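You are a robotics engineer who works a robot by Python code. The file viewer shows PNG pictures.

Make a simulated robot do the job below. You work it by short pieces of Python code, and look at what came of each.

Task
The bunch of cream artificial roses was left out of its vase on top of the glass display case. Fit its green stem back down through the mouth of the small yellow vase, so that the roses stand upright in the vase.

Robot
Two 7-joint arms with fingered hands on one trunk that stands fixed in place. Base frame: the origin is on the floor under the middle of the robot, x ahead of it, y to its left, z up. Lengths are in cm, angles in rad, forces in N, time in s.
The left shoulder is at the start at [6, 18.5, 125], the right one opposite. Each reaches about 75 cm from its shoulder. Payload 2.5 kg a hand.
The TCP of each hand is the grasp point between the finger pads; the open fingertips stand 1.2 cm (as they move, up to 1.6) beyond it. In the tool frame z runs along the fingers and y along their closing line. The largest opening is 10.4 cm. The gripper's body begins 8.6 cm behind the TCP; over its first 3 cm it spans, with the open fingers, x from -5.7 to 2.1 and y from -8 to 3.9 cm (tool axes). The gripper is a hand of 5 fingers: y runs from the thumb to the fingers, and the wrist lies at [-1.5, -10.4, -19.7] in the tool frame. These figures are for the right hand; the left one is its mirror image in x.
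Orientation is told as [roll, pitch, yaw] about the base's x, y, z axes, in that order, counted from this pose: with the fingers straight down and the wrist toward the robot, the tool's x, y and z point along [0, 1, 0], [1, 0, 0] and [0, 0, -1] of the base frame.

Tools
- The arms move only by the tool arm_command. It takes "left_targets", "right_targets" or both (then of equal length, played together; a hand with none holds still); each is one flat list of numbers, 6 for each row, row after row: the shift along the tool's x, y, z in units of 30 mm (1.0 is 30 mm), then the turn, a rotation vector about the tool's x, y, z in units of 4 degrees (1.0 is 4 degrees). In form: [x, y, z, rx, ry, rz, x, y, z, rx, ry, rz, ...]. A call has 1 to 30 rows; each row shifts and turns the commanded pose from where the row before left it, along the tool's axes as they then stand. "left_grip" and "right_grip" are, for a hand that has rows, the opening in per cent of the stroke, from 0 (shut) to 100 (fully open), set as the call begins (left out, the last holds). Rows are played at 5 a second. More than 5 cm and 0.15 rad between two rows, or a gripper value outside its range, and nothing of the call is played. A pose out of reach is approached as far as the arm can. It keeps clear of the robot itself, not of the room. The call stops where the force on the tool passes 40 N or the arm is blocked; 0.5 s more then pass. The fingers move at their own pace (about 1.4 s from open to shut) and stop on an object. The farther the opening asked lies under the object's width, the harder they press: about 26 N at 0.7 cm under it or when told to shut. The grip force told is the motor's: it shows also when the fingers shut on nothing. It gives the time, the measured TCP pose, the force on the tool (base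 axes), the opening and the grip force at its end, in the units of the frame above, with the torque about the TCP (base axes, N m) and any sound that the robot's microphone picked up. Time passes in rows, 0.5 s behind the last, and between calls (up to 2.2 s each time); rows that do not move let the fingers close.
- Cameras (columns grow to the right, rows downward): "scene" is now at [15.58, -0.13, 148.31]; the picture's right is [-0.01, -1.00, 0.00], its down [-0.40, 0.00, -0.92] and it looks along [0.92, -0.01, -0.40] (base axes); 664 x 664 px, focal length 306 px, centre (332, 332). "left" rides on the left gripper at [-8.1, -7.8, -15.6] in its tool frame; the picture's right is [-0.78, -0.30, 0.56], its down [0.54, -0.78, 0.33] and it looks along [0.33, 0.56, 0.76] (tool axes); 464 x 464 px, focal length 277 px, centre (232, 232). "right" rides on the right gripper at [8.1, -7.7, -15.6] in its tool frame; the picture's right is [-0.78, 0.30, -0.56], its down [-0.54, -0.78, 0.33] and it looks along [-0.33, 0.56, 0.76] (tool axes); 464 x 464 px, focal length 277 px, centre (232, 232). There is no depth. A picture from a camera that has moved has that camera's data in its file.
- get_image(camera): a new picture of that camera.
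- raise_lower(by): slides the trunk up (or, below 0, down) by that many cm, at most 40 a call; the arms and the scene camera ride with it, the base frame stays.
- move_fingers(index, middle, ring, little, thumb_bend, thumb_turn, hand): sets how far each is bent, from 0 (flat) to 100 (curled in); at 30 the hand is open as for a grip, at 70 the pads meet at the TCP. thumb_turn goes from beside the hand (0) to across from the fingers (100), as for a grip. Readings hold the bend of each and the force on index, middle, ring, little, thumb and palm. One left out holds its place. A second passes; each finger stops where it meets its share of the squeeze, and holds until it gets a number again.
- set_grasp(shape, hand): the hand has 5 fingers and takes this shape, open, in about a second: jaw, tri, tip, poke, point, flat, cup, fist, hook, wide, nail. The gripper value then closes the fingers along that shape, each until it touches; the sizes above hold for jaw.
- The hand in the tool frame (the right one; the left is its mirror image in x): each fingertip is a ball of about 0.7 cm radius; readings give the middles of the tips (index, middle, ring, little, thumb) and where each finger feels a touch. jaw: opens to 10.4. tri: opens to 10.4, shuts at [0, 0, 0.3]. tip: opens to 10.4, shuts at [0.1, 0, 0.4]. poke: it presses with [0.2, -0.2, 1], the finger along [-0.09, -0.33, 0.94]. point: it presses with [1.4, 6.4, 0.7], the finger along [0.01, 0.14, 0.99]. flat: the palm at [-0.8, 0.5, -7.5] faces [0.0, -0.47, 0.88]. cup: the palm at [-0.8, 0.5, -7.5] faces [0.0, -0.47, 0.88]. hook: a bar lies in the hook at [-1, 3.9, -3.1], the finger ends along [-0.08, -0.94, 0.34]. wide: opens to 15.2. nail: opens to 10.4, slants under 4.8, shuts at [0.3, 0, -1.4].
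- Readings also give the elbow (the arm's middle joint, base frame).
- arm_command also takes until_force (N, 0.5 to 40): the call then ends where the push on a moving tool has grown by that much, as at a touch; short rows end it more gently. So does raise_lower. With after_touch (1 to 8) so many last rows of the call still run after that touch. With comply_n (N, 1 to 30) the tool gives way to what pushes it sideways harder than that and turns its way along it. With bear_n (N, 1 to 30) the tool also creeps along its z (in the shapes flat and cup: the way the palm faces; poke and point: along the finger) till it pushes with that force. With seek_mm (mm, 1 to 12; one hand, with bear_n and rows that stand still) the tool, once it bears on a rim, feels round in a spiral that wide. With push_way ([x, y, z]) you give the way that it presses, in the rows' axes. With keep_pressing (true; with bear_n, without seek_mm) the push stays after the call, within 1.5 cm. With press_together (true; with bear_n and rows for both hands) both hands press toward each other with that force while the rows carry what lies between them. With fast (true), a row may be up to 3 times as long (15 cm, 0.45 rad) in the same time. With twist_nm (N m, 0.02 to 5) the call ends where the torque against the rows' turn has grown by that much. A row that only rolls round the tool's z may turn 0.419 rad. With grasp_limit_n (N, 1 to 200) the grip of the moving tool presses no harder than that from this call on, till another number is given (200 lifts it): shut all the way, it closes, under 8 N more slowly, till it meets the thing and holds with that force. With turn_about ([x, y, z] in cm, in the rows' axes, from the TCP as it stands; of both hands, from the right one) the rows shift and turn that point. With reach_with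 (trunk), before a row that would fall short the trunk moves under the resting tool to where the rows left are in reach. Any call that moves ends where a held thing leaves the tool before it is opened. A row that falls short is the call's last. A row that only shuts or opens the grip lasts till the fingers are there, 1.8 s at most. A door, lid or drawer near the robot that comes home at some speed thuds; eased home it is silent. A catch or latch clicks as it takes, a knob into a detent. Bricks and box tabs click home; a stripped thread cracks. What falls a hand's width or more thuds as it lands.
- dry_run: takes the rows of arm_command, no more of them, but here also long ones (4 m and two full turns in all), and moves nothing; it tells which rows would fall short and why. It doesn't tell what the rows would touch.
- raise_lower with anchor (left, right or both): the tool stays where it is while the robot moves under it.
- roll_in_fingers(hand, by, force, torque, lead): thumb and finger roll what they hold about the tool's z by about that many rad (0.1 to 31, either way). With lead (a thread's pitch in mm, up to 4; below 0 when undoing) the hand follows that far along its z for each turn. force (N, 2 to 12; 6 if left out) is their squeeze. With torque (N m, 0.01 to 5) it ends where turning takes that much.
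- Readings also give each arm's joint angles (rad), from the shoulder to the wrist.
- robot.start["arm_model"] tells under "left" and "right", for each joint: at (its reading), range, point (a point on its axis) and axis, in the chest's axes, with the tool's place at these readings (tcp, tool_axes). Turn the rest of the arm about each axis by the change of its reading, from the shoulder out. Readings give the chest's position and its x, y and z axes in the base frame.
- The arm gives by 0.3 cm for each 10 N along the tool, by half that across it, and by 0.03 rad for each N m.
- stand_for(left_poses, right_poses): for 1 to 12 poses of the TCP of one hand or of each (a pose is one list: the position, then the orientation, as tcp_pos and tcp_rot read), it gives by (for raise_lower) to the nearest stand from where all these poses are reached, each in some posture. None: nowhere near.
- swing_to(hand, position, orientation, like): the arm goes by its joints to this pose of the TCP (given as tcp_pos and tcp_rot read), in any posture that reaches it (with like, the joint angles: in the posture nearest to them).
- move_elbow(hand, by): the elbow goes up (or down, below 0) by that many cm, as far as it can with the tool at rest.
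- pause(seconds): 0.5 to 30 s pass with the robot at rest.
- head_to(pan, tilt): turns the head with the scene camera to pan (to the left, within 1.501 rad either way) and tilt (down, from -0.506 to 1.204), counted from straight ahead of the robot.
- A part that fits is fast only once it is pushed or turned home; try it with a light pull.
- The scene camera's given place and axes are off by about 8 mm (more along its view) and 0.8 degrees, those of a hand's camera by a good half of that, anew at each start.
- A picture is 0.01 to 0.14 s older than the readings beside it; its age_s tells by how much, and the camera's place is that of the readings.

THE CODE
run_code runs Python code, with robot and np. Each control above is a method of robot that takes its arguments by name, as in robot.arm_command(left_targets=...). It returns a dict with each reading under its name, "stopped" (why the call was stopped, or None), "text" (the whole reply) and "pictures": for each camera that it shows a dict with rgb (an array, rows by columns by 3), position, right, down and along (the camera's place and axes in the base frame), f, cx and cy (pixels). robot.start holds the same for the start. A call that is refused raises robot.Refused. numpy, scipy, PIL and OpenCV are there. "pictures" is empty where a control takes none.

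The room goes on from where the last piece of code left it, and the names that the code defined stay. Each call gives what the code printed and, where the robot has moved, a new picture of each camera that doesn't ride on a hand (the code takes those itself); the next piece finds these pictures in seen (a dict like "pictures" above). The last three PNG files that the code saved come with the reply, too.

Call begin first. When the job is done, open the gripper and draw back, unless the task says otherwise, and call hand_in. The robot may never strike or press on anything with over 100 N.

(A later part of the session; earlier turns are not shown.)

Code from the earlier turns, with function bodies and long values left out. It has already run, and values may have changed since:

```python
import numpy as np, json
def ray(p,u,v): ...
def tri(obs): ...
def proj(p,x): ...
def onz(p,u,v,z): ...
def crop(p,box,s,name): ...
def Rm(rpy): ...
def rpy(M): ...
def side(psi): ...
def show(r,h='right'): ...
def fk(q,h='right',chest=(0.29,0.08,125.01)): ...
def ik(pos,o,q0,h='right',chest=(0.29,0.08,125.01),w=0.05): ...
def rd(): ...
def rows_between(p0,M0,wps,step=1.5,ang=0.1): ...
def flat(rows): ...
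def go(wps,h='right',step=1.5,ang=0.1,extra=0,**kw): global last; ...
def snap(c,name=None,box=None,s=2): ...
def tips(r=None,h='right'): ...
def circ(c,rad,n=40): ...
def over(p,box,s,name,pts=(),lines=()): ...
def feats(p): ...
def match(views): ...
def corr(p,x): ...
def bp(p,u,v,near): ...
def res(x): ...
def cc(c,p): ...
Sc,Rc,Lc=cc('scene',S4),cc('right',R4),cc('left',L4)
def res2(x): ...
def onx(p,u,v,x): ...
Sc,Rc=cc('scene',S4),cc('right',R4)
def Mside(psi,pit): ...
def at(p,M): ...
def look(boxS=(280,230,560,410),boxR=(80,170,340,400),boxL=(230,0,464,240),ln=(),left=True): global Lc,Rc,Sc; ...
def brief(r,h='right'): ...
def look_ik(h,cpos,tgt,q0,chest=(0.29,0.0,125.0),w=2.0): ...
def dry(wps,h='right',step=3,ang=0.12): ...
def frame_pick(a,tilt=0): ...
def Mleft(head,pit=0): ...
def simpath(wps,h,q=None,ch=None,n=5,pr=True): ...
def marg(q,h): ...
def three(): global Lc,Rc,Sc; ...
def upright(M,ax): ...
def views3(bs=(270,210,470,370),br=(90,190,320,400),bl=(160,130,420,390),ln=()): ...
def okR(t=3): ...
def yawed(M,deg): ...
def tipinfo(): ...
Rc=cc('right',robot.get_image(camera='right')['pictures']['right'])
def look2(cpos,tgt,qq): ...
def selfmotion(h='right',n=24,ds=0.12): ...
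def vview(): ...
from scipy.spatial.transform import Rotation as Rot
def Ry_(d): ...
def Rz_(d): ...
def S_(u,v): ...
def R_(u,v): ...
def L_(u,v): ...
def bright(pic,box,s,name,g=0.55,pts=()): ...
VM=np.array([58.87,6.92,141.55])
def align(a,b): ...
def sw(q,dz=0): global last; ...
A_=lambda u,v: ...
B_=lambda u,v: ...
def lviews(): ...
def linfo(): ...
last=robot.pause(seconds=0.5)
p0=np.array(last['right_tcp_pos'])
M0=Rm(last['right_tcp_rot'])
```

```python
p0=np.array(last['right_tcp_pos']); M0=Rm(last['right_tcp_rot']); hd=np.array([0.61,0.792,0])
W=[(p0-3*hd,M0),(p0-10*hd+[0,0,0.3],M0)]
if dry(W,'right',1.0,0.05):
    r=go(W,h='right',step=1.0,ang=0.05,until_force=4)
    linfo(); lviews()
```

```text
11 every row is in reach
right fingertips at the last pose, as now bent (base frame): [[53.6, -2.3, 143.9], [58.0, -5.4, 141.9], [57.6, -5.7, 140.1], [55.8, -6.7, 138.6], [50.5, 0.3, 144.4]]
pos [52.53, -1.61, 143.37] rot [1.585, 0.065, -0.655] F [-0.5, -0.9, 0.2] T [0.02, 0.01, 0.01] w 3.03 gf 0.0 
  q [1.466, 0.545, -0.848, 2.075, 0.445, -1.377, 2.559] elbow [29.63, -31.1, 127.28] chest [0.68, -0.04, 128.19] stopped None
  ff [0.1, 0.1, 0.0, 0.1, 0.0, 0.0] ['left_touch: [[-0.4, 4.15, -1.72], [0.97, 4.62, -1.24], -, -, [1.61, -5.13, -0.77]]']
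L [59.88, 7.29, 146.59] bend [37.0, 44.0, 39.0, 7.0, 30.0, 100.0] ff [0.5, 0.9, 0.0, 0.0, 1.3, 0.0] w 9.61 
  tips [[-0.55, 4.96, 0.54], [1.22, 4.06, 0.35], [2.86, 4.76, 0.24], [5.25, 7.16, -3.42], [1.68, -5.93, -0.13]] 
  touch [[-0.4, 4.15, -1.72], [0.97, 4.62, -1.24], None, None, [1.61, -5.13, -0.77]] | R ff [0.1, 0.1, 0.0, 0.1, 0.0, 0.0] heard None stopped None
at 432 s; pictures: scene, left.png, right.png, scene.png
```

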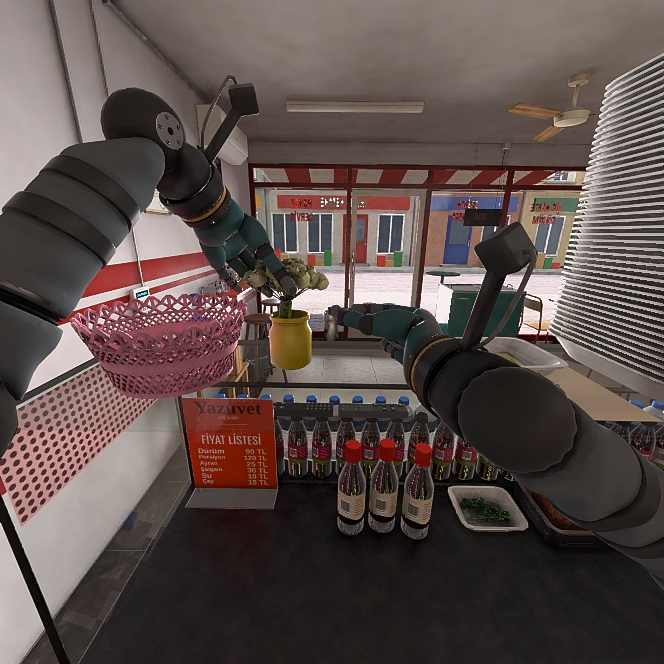

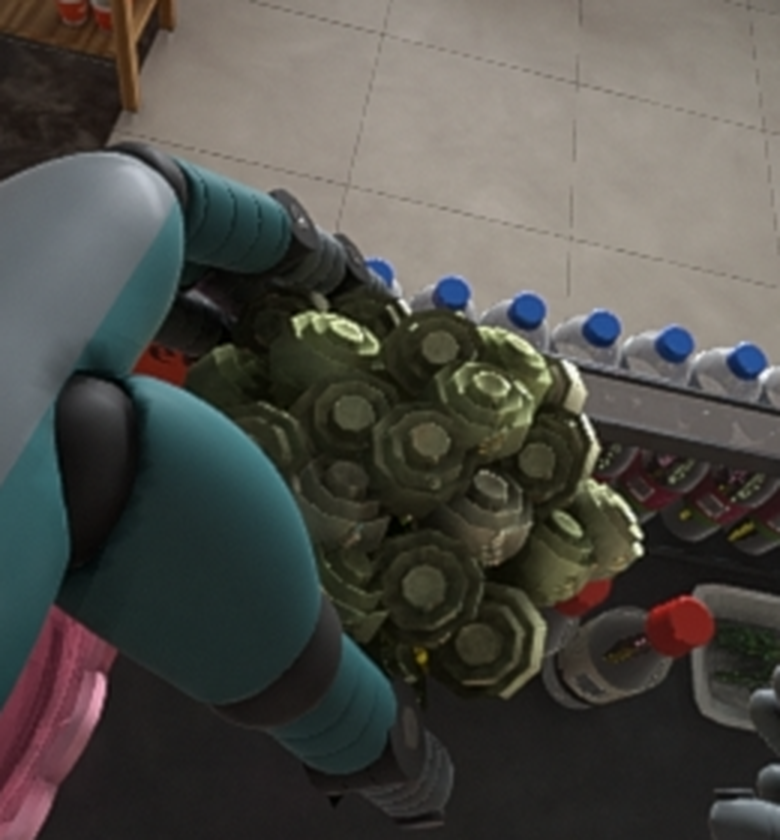

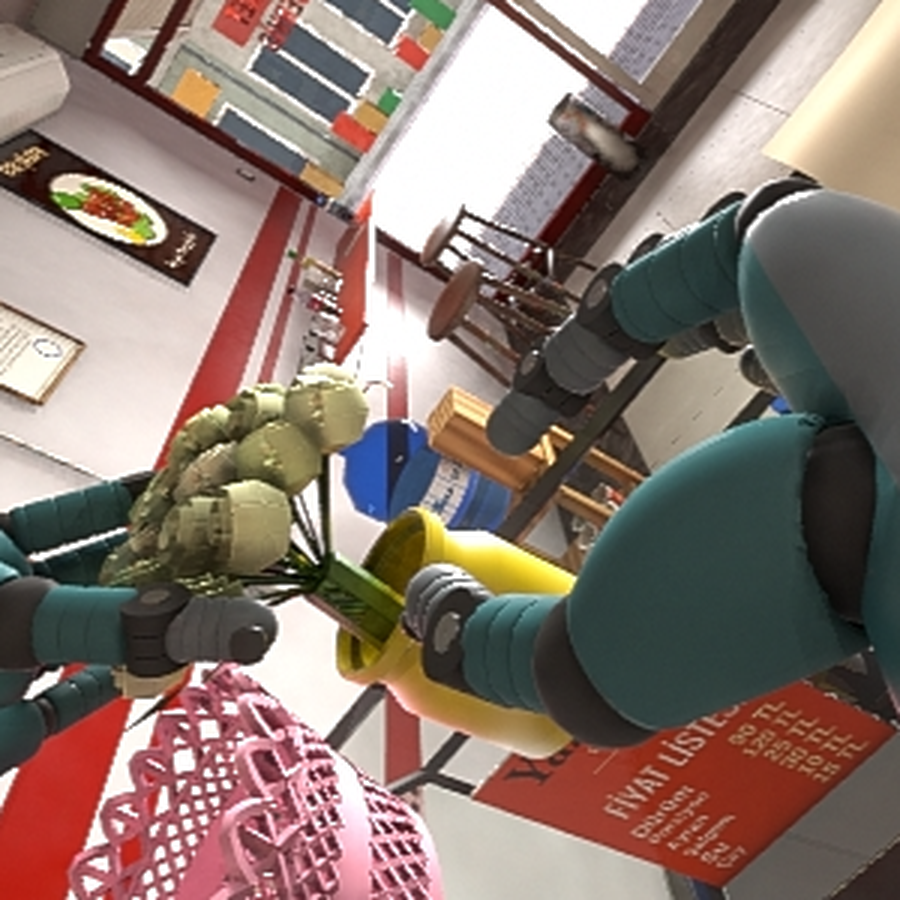

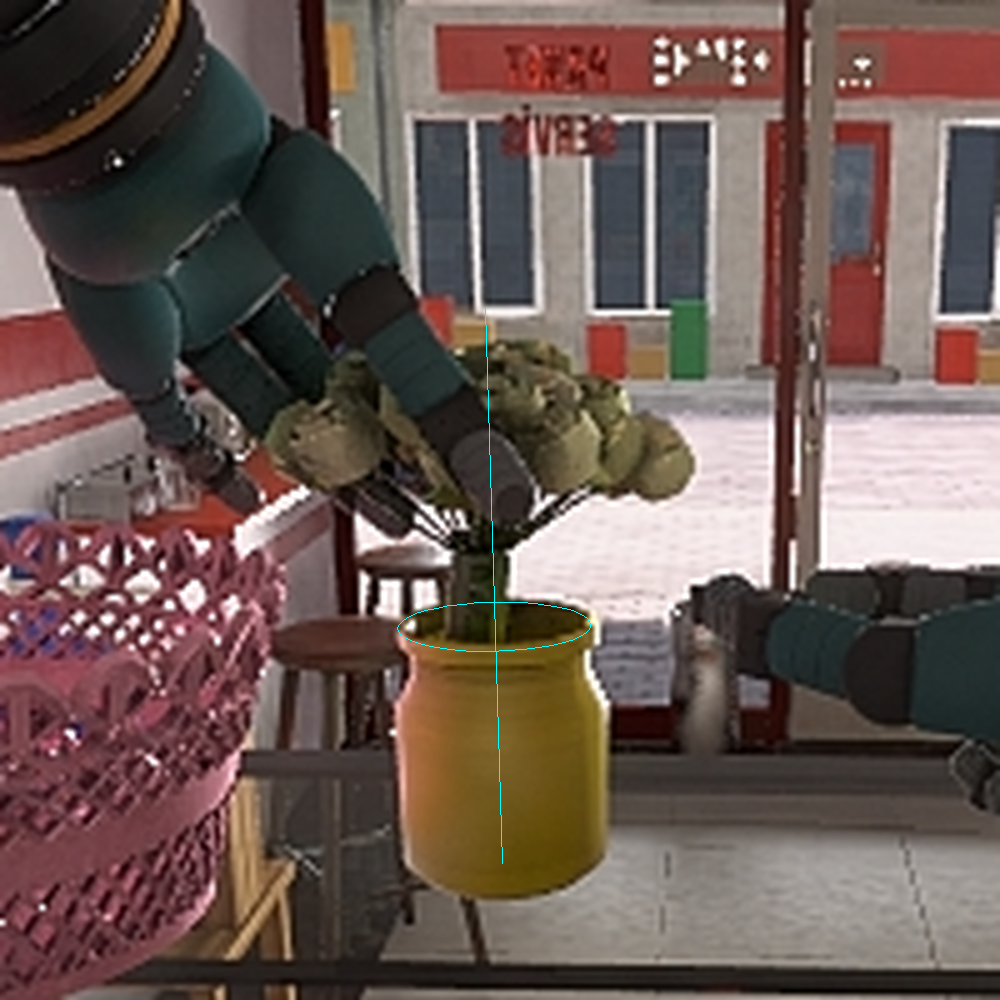

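```python
p0=np.array(last['right_tcp_pos']); M0=Rm(last['right_tcp_rot'])
Mo=Mside(52,0) if False else Rot.from_rotvec([0,0,np.radians(14)]).as_matrix()@M0
Po=np.array([53.0,-9.0,143.8])
cam=Po+Mo@np.array([8.1,-7.7,-15.6]); wr=Po+Mo@np.array([-1.5,-10.4,-19.7]); print('cam',cam.round(1),'wrist',wr.round(1),'tips',(Po+np.array(last['right_fingertips'])@Mo.T).round(1))
ok=dry([(Po,Mo)],'right',1.0,0.04)
simpath([(Po,Mo)],'right')
```

```text
cam [ 40.2 -20.5 152.2] wrist [ 35.5 -22.9 142.7] tips [[ 54.8  -9.3 144.3]
 [ 59.2 -11.3 142.3]
 [ 58.9 -11.8 140.5]
 [ 57.4 -13.1 139. ]
 [ 50.6  -7.7 144.8]]
8 every row is in reach
right fingertips at the last pose, as now bent (base frame): [[54.7, -9.3, 144.3], [59.2, -11.3, 142.3], [58.9, -11.7, 140.5], [57.4, -13.1, 139.0], [50.5, -7.7, 144.8]]
[ 1.34  0.87 -0.67  1.95  0.99 -0.9   2.15] err 0.00 elbow [ 24.55 -38.43 125.61] wrist [ 35.48 -22.86 142.71]
at 432 s; pictures: scene
```

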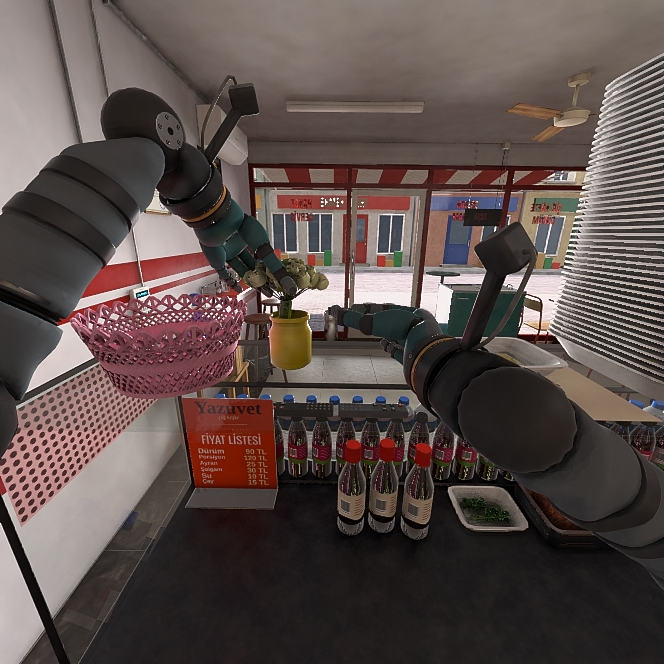

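```python
Po=np.array([52.5,-8.5,144.6])
r=go([(Po,Mo)],h='right',step=1.0,ang=0.04,until_force=4)
linfo()
def sview(ax=None):
    three()
    ln=[circ(VM,2.8),[VM+[0,0,-7.6],VM+[0,0,9]]]
    if ax is not None: ln.append(ax)
    global bR,bS
    u,v=proj(Rc,VM+[0,0,1.5])[:2]; bR=(int(u)-65,int(v)-65,int(u)+65,int(v)+65)
    u,v=proj(Sc,VM+[0,0,1.0])[:2]; bS=(int(u)-62,int(v)-62,int(u)+63,int(v)+63)
    over(Rc,bR,8,'right',lines=ln); over(Sc,bS,8,'scene',lines=ln); print(bR,bS)
sview()
```

```text
pos [52.42, -8.29, 144.59] rot [1.584, 0.069, -0.417] F [-0.3, -0.6, -0.1] T [0.01, -0.01, 0.02] w 3.03 gf 0.0 
  q [1.363, 0.845, -0.651, 1.976, 0.963, -0.965, 2.183] elbow [24.86, -37.85, 125.71] chest [0.54, -0.03, 128.33] stopped None
  ff [0.0, 0.0, 0.0, 0.0, 0.0, 0.1] ['left_touch: [[-0.28, 4.22, -1.67], [1.04, 4.61, -1.39], -, -, [1.6, -5.09, -0.72]]']
L [59.72, 7.23, 146.67] bend [37.0, 44.0, 39.0, 7.0, 30.0, 100.0] ff [0.5, 0.9, 0.0, 0.0, 1.4, 0.0] w 9.61 
  tips [[-0.55, 4.96, 0.54], [1.22, 4.06, 0.35], [2.86, 4.76, 0.24], [5.25, 7.16, -3.42], [1.68, -5.93, -0.13]] 
  touch [[-0.28, 4.22, -1.67], [1.04, 4.61, -1.39], None, None, [1.6, -5.09, -0.72]] | R ff [0.0, 0.0, 0.0, 0.0, 0.0, 0.1] heard None stopped None
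(94, 258, 224, 388) (226, 246, 351, 371)
at 436 s; pictures: scene, right.png, scene.png
```

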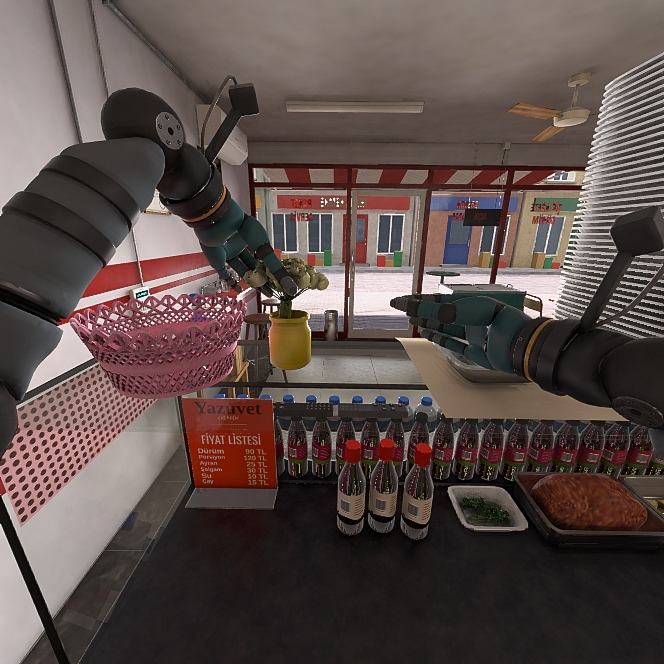

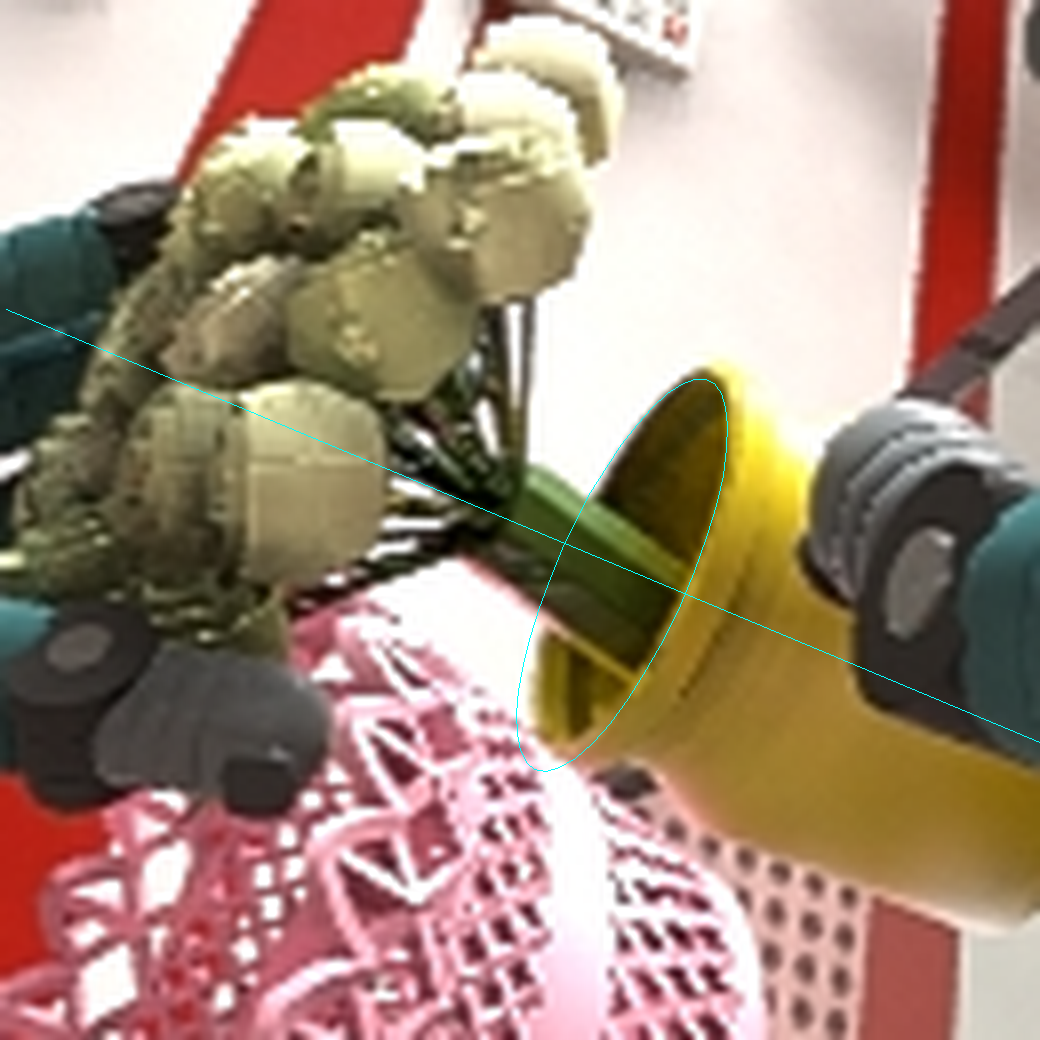

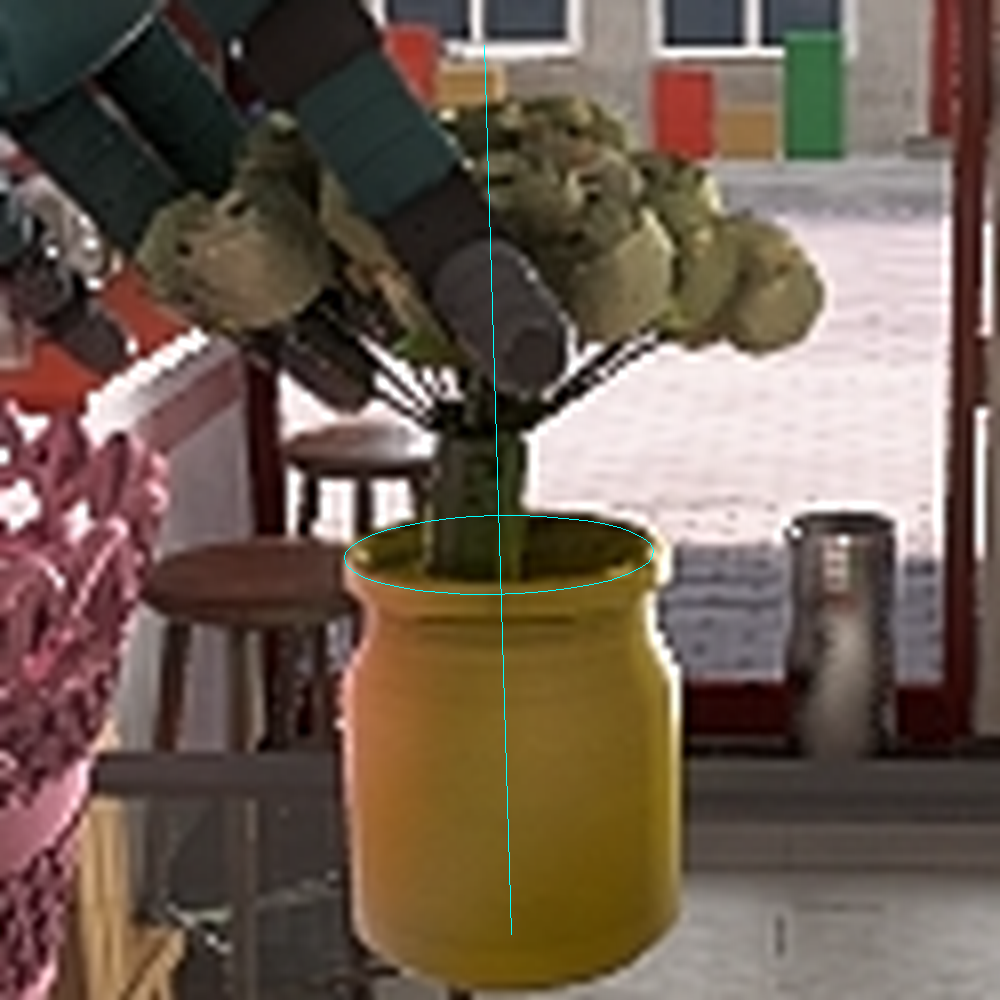

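```python
Rz8=lambda u,v:(Rc,bR[0]+u/8,bR[1]+v/8); Sz8=lambda u,v:(Sc,bS[0]+u/8,bS[1]+v/8)
def plane(a,b):
    r1=ray(*a); r2=ray(*b)
    d1=r1[1] if isinstance(r1,tuple) else r1; d2=r2[1] if isinstance(r2,tuple) else r2
    n=np.cross(d1,d2); return n/np.linalg.norm(n)
def axis2(ra,rb,sa,sb):
    d=np.cross(plane(Rz8(*ra),Rz8(*rb)),plane(Sz8(*sa),Sz8(*sb))); d/=np.linalg.norm(d)
    return d*np.sign(d[2])
ax=axis2((502,513),(661,626),(483.5,437),(471,574)); print('axis',ax,np.degrees(np.arccos(ax[2])))
top,e=tri([Rz8(500,512),Sz8(484,428)]); print('top',top,e)
vm,e=tri([Rz8(637,558),Sz8(506,550)]); print('mouth',vm,e)
foot=top-7.35*ax; print('foot',foot,'rel',foot-vm)
```

```text
axis [ 0.17 -0.1   0.98] 11.36247561778692
top [ 59.1    7.14 143.62] [0.2, 0.2]
mouth [ 59.03   6.81 141.47] [0.09, 0.09]
foot [ 57.85   7.87 136.41] rel [-1.18  1.06 -5.06]
at 436 s; pictures: none, as the robot has not moved
```

```python
VM=np.array([59.0,6.83,141.5])
pL=np.array(last['left_tcp_pos']); ML=Rm(last['left_tcp_rot'])
top_l=ML.T@(top-pL); ax_l=ML.T@ax; print(top_l,ax_l)
d=np.array([np.cos(np.radians(-77)),np.sin(np.radians(-77)),0])
def target(lean,footoff,ztop,yaw=0,Mcur=None):
    Mcur=Rm(last['left_tcp_rot']) if Mcur is None else Mcur
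    a=np.array([0,0,np.cos(np.radians(lean))])+np.sin(np.radians(lean))*d
    M=Rot.from_rotvec([0,0,np.radians(yaw)]).as_matrix()@Mcur
    M=align(M@ax_l,a)@M
    T=VM+footoff*d+7.35*a; T[2]=ztop
    return T-M@top_l,M
P1,M1=target(6,0.25,143.6,yaw=-12); P2,M2=target(6.5,0.5,141.5,Mcur=M1)
FT=np.array(last['left_fingertips'])
for P,M in [(pL,ML),(P1,M1),(P2,M2)]:
    print(P.round(1),'tips',(P+FT@M.T).round(1).tolist(),'\n   little pip/mcp/edge',(P+np.array([[4.9,5.6,-6.0],[4.3,3.3,-8.5],[5.8,0,-9]])@M.T).round(1).tolist())
print(dry([(P1,M1),(P2,M2)],'left',0.3,0.02))
```

```text
[ 2.27 -0.19  2.12] [-0.8  -0.02 -0.6 ]
[ 59.7   7.2 146.7] tips [[64.5, 8.6, 146.0], [63.0, 9.4, 145.0], [62.9, 10.8, 143.9], [63.4, 15.7, 144.6], [53.7, 5.9, 146.4]] 
   little pip/mcp/edge [[61.6, 16.6, 146.9], [59.3, 16.9, 149.4], [55.6, 16.8, 149.2]]
[ 59.5   5.9 146.7] tips [[64.5, 6.2, 146.6], [63.3, 7.3, 145.5], [63.7, 8.6, 144.4], [65.2, 13.3, 145.1], [53.4, 5.9, 145.7]] 
   little pip/mcp/edge [[63.4, 14.6, 147.1], [60.9, 15.5, 149.3], [57.3, 16.2, 148.6]]
[ 59.6   5.6 144.6] tips [[64.6, 5.8, 144.5], [63.4, 7.0, 143.4], [63.8, 8.3, 142.3], [65.3, 13.0, 143.0], [53.5, 5.6, 143.6]] 
   little pip/mcp/edge [[63.4, 14.3, 145.1], [61.0, 15.2, 147.3], [57.4, 15.9, 146.6]]
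21 every row is in reach
left fingertips at the last pose, as now bent (base frame): [[64.7, 5.8, 144.6], [63.6, 6.9, 143.4], [63.9, 8.2, 142.3], [65.5, 12.9, 143.0], [53.7, 5.5, 143.6]]
True
at 436 s; pictures: scene
```

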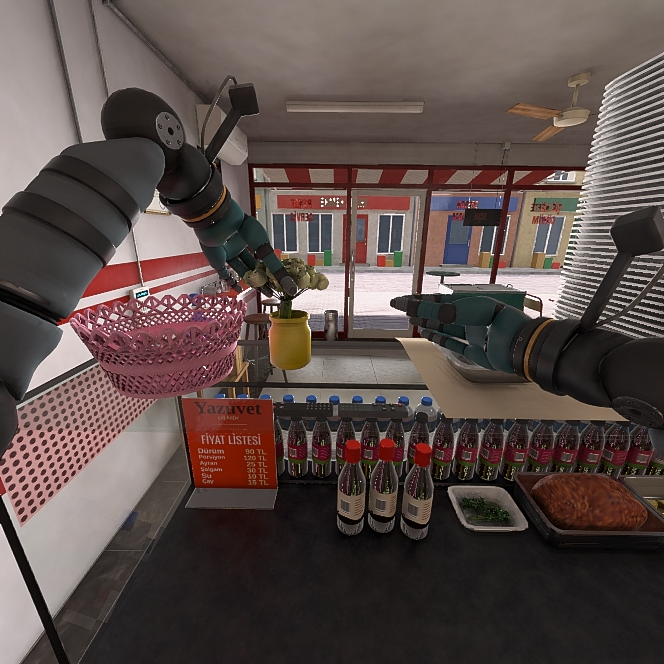

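```python
r=go([(P1,M1)],h='left',step=0.2,ang=0.015,until_force=3)
linfo()
pL=np.array(last['left_tcp_pos']); ML=Rm(last['left_tcp_rot']); T=pL+ML@top_l; a=ML@ax_l
print('pred top',T,'axis',a)
sview([T+3*a,T-7.35*a])
```

```text
pos [59.49, 5.6, 146.72] rot [-0.819, 0.02, 0.21] F [0.1, 1.0, -0.3] T [0.01, -0.01, 0.0] w 9.59 gf 1.7 
  q [2.028, 0.293, -0.929, 0.73, -1.772, 1.428, -2.143] elbow [28.96, 25.07, 141.14] chest [0.55, -0.03, 128.33] stopped None
  ff [0.5, 0.9, 0.0, 0.1, 1.4, 0.1] ['left_touch: [[-0.24, 4.2, -1.65], [0.99, 4.57, -1.4], -, -, [1.6, -5.11, -0.74]]']
L [59.49, 5.6, 146.72] bend [37.0, 44.0, 39.0, 7.0, 30.0, 100.0] ff [0.5, 0.9, 0.0, 0.1, 1.4, 0.1] w 9.59 
  tips [[-0.55, 4.96, 0.54], [1.22, 4.06, 0.35], [2.86, 4.76, 0.24], [5.25, 7.16, -3.42], [1.68, -5.93, -0.13]] 
  touch [[-0.24, 4.2, -1.65], [0.99, 4.57, -1.4], None, None, [1.6, -5.11, -0.74]] | R ff [0.1, 0.0, 0.1, 0.1, 0.0, 0.1] heard None stopped None
pred top [ 59.25   5.55 143.62] axis [ 0.02 -0.1   0.99]
(96, 257, 226, 387) (227, 246, 352, 371)
at 440 s; pictures: scene, right.png, scene.png
```

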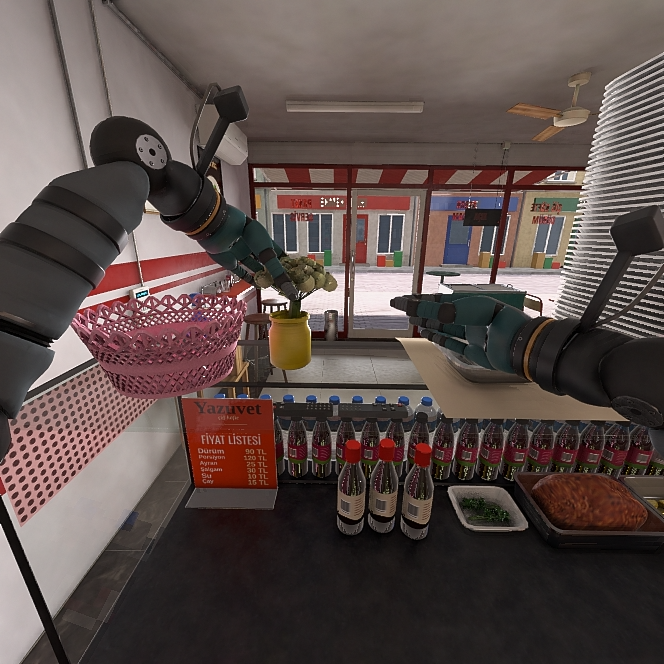

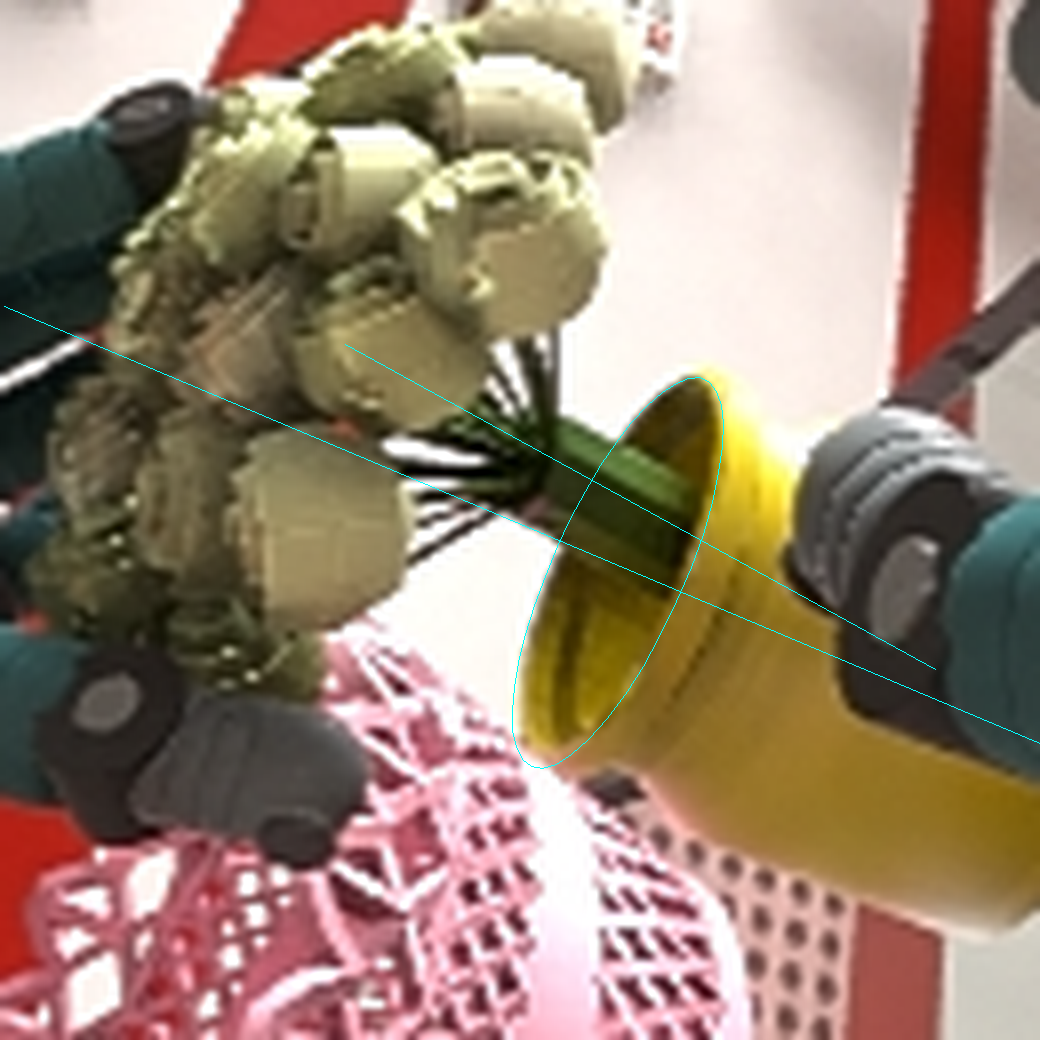

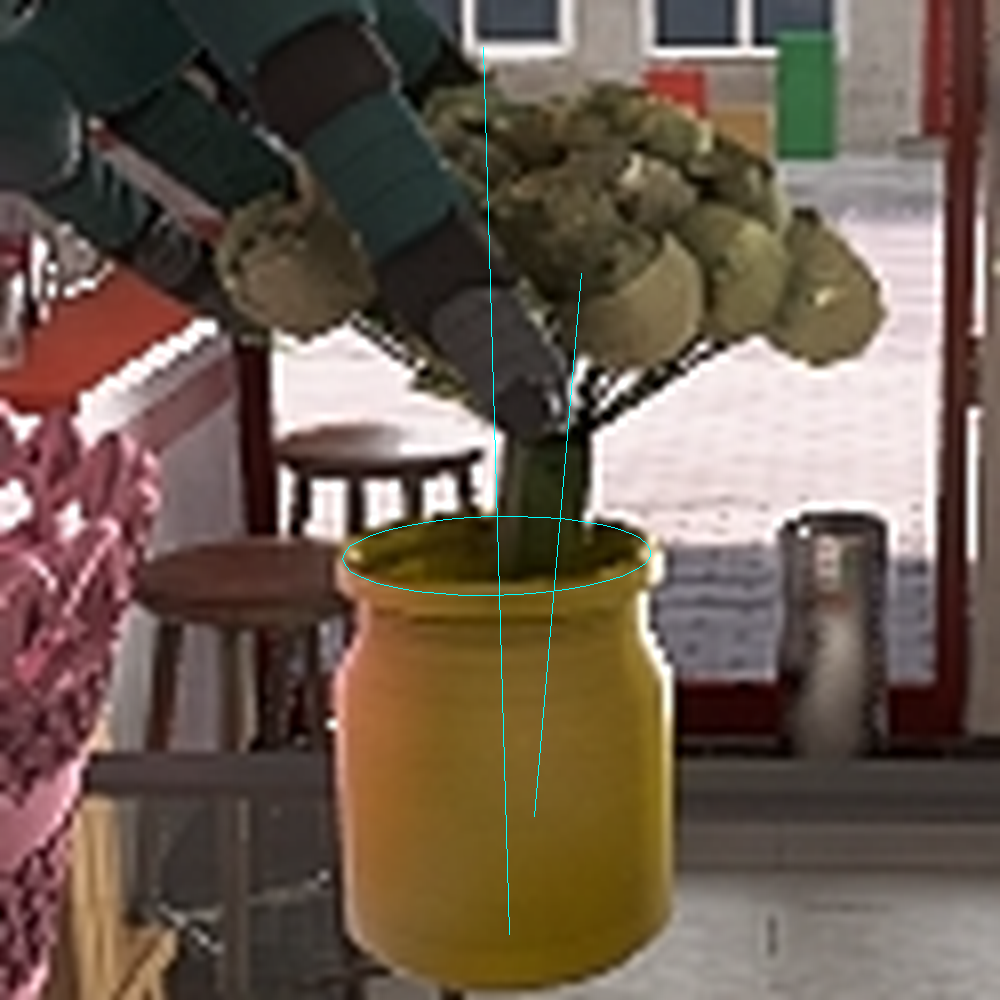

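```python
ax=axis2((547,470),(677,545),(548.5,437),(540,560)); top,e=tri([Rz8(545,468),Sz8(549,428)])
vm,e2=tri([Rz8(628,562),Sz8(499,552)]); foot=top-7.35*ax
print('axis',ax,'top',top,e,'mouth',vm,'foot rel',foot-vm)
pL=np.array(last['left_tcp_pos']); ML=Rm(last['left_tcp_rot'])
top_l=ML.T@(top-pL); ax_l=0.5*(ax_l+ML.T@ax); ax_l/=np.linalg.norm(ax_l)
P2,M2=target(6,0.35,142.25); print(P2-pL, np.degrees(Rot.from_matrix(M2@ML.T).as_rotvec()))
r=go([(P2,M2)],h='left',step=0.12,ang=0.01,until_force=2.5,extra=3)
linfo(); print(last.get('left_mean force'))
pL=np.array(last['left_tcp_pos']); ML=Rm(last['left_tcp_rot']); T=pL+ML@top_l; a=ML@ax_l
print('pred top',T,'axis',a)
sview([T+3*a,T-7.35*a])
over(Lc,(100,120,360,400),3,'left')
```

```text
axis [ 0.06 -0.08  0.99] top [ 59.23   5.81 143.55] [0.26, 0.26] mouth [ 59.1    6.81 141.42] foot rel [-0.33 -0.38 -5.18]
[-0.04 -0.1  -1.3 ] [ 0.52 -1.09 -0.12]
pos [59.52, 5.67, 145.26] rot [-0.82, 0.005, 0.2] F [-1.1, -0.4, -1.5] T [-0.01, 0.02, 0.0] w 9.59 gf 1.5 
  q [1.97, 0.346, -0.929, 0.852, -1.773, 1.401, -2.105] elbow [29.5, 26.14, 139.35] chest [0.54, -0.01, 128.33] stopped None
  ff [0.4, 0.9, 0.1, 0.1, 1.4, 0.0] ['left_touch: [[-0.29, 4.23, -1.74], [1.03, 4.7, -1.35], -, -, [1.7, -5.1, -0.78]]']
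L [59.52, 5.67, 145.26] bend [37.0, 44.0, 39.0, 7.0, 30.0, 100.0] ff [0.4, 0.9, 0.1, 0.1, 1.4, 0.0] w 9.59 
  tips [[-0.55, 4.96, 0.54], [1.22, 4.06, 0.35], [2.86, 4.76, 0.24], [5.25, 7.16, -3.42], [1.68, -5.93, -0.13]] 
  touch [[-0.29, 4.23, -1.74], [1.03, 4.7, -1.35], None, None, [1.7, -5.1, -0.78]] | R ff [0.1, 0.1, 0.0, 0.0, 0.1, 0.0] heard None stopped None
[0.01, -0.12, -0.12]
pred top [ 59.31   5.89 142.09] axis [ 0.03 -0.1   1.  ]
(96, 258, 226, 388) (227, 246, 352, 371)
at 443 s; pictures: scene, right.png, scene.png, left.png
```

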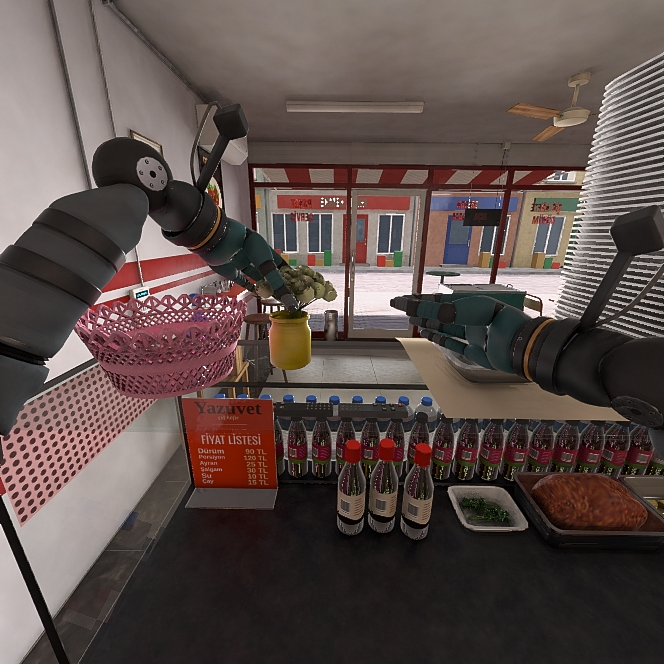

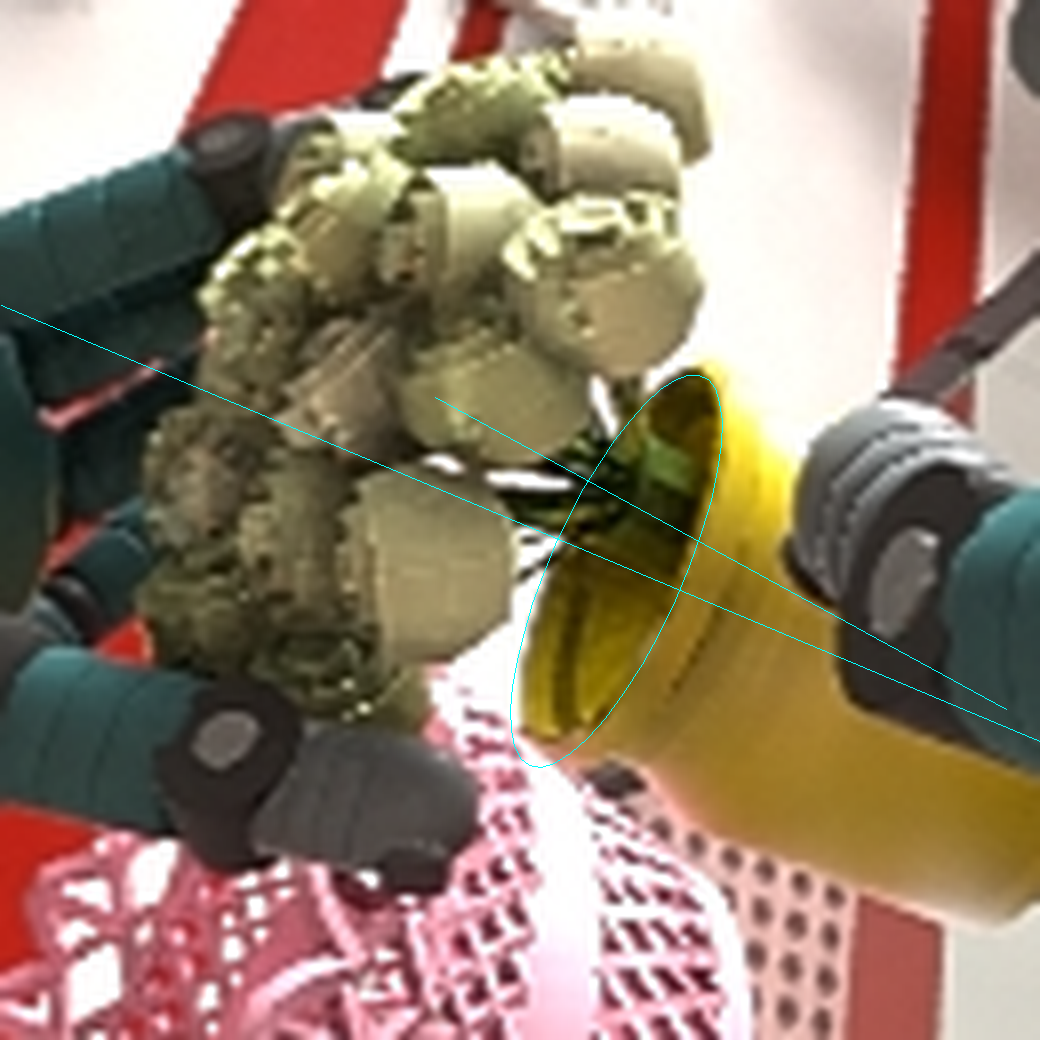

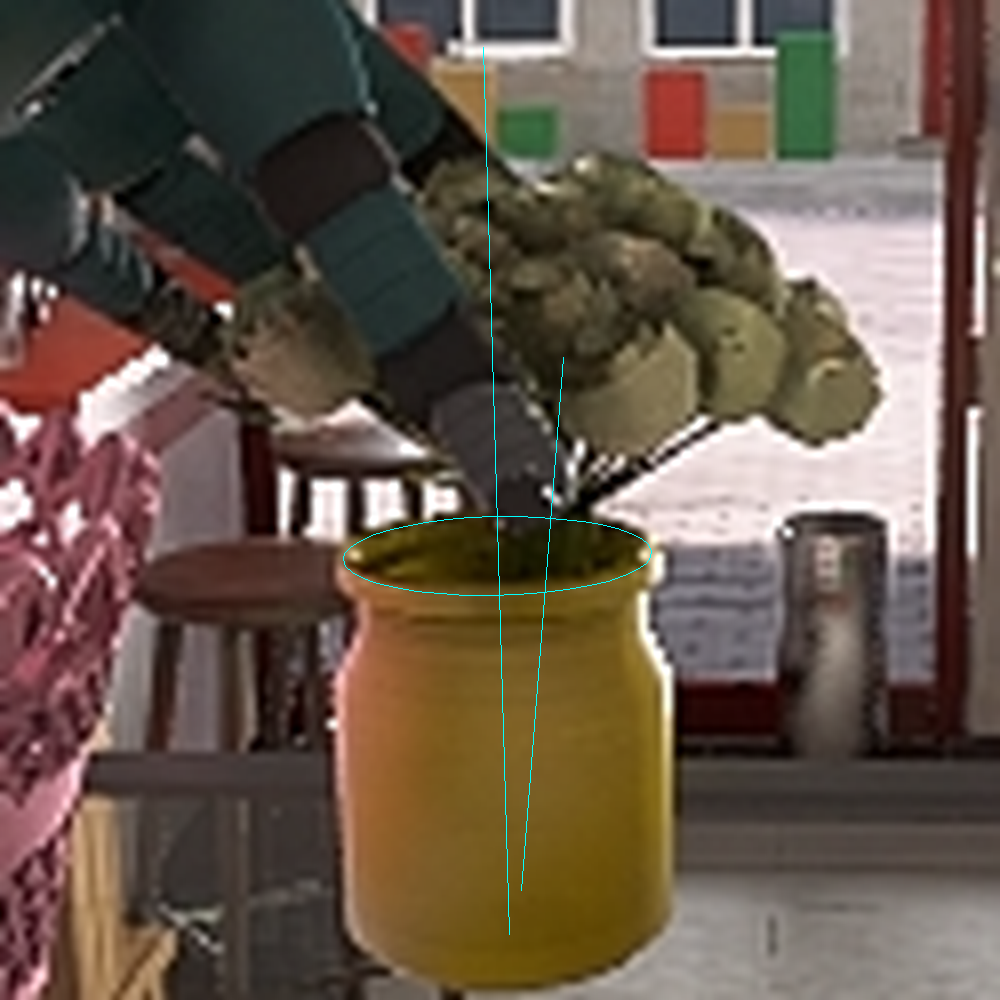

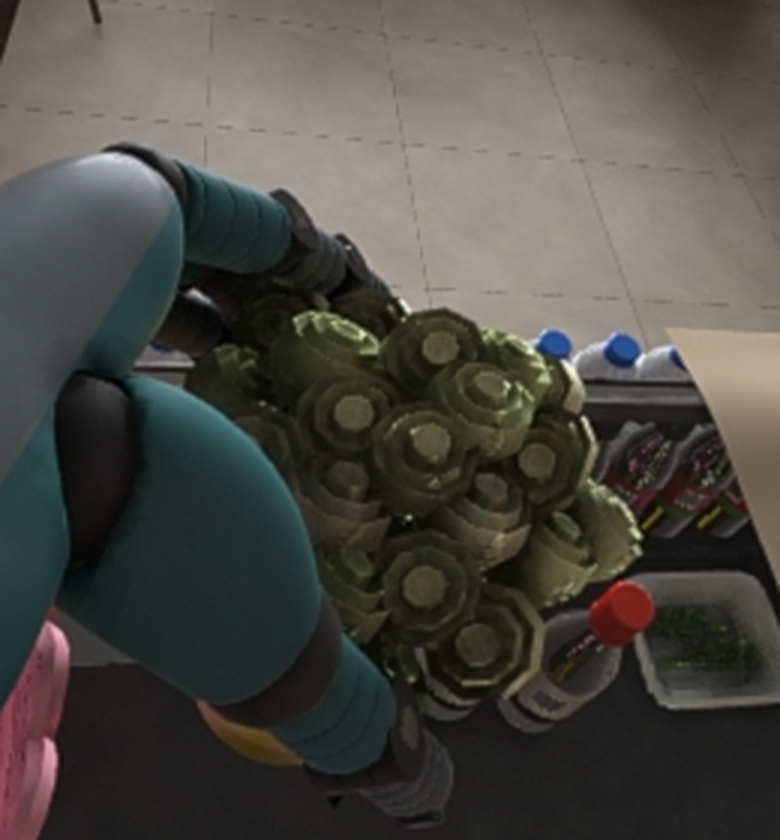

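```python
import cv2
def gray(p): return cv2.cvtColor(p['rgb'],cv2.COLOR_RGB2GRAY).astype(np.float32)
ref=gray(Lc)
spots={'mid':(243,267),'right':(280,274),'near':(241,315),'far':(246,236),'edge':(288,297),'left':(217,257)}
def shifts():
    g=gray(robot.get_image(camera='left')['pictures']['left']); out={}
    for k,(u,v) in spots.items():
        t=cv2.resize(ref[v-9:v+10,u-9:u+10],None,fx=4,fy=4,interpolation=cv2.INTER_CUBIC)
        s=cv2.resize(g[v-19:v+20,u-19:u+20],None,fx=4,fy=4,interpolation=cv2.INTER_CUBIC)
        m=cv2.matchTemplate(s,t,cv2.TM_CCOEFF_NORMED); _,mx,_,loc=cv2.minMaxLoc(m); out[k]=((loc[0]-40)/4,(loc[1]-40)/4)
    return out
for i in range(5):
    ML=Rm(last['left_tcp_rot']); dv=ML.T@np.array([0,0,-0.1])/3
    last=robot.arm_command(left_targets=list(map(float,list(dv)+[0,0,0]))*2+[0.0]*24,until_force=2.5)
    sh=shifts(); mag=np.median([np.hypot(*v) for v in sh.values()])
    print(last['left_tcp_pos'],last.get('left_mean force'),last['left_finger forces'],last.get('heard'),last['stopped'],sh,round(mag,2))
    if mag>=0.7 or last['stopped']: break
pL=np.array(last['left_tcp_pos']); ML=Rm(last['left_tcp_rot']); T=pL+ML@top_l; a=ML@ax_l
print('pred top',T,'axis',a)
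sview([T+3*a,T-7.35*a])
```

```text
[59.65, 5.71, 145.15] [0.31, 0.04, -0.02] [0.5, 0.8, 0.0, 0.0, 1.4, 0.0] None None {'mid': (0.0, 0.0), 'right': (0.0, 0.0), 'near': (0.0, 0.0), 'far': (0.0, 0.0), 'edge': (0.0, 0.0), 'left': (0.0, 0.0)} 0.0
[59.74, 5.65, 144.99] [-0.1, 0.08, -0.05] [0.6, 0.9, 0.0, 0.0, 1.4, 0.0] None None {'mid': (0.0, 0.0), 'right': (0.0, 0.0), 'near': (0.0, 0.0), 'far': (0.0, 0.0), 'edge': (0.0, 0.0), 'left': (0.0, 0.0)} 0.0
[59.64, 5.75, 144.84] [-0.02, 0.17, 0.11] [0.5, 0.9, 0.0, 0.1, 1.5, 0.0] None None {'mid': (0.0, 0.0), 'right': (0.0, 0.0), 'near': (0.0, 0.0), 'far': (0.0, 0.0), 'edge': (0.0, 0.0), 'left': (0.0, 0.0)} 0.0
[59.51, 5.7, 144.62] [0.22, 0.17, 1.24] [1.0, 0.7, 0.0, 0.1, 1.6, 0.0] None None {'mid': (0.0, -1.0), 'right': (0.5, -1.0), 'near': (0.25, -0.5), 'far': (-0.25, -1.5), 'edge': (0.75, -0.75), 'left': (-0.25, -1.25)} 1.09
pred top [ 59.3    5.92 141.45] axis [ 0.03 -0.1   1.  ]
(96, 258, 226, 388) (227, 246, 352, 371)
at 449 s; pictures: scene, right.png, scene.png
```

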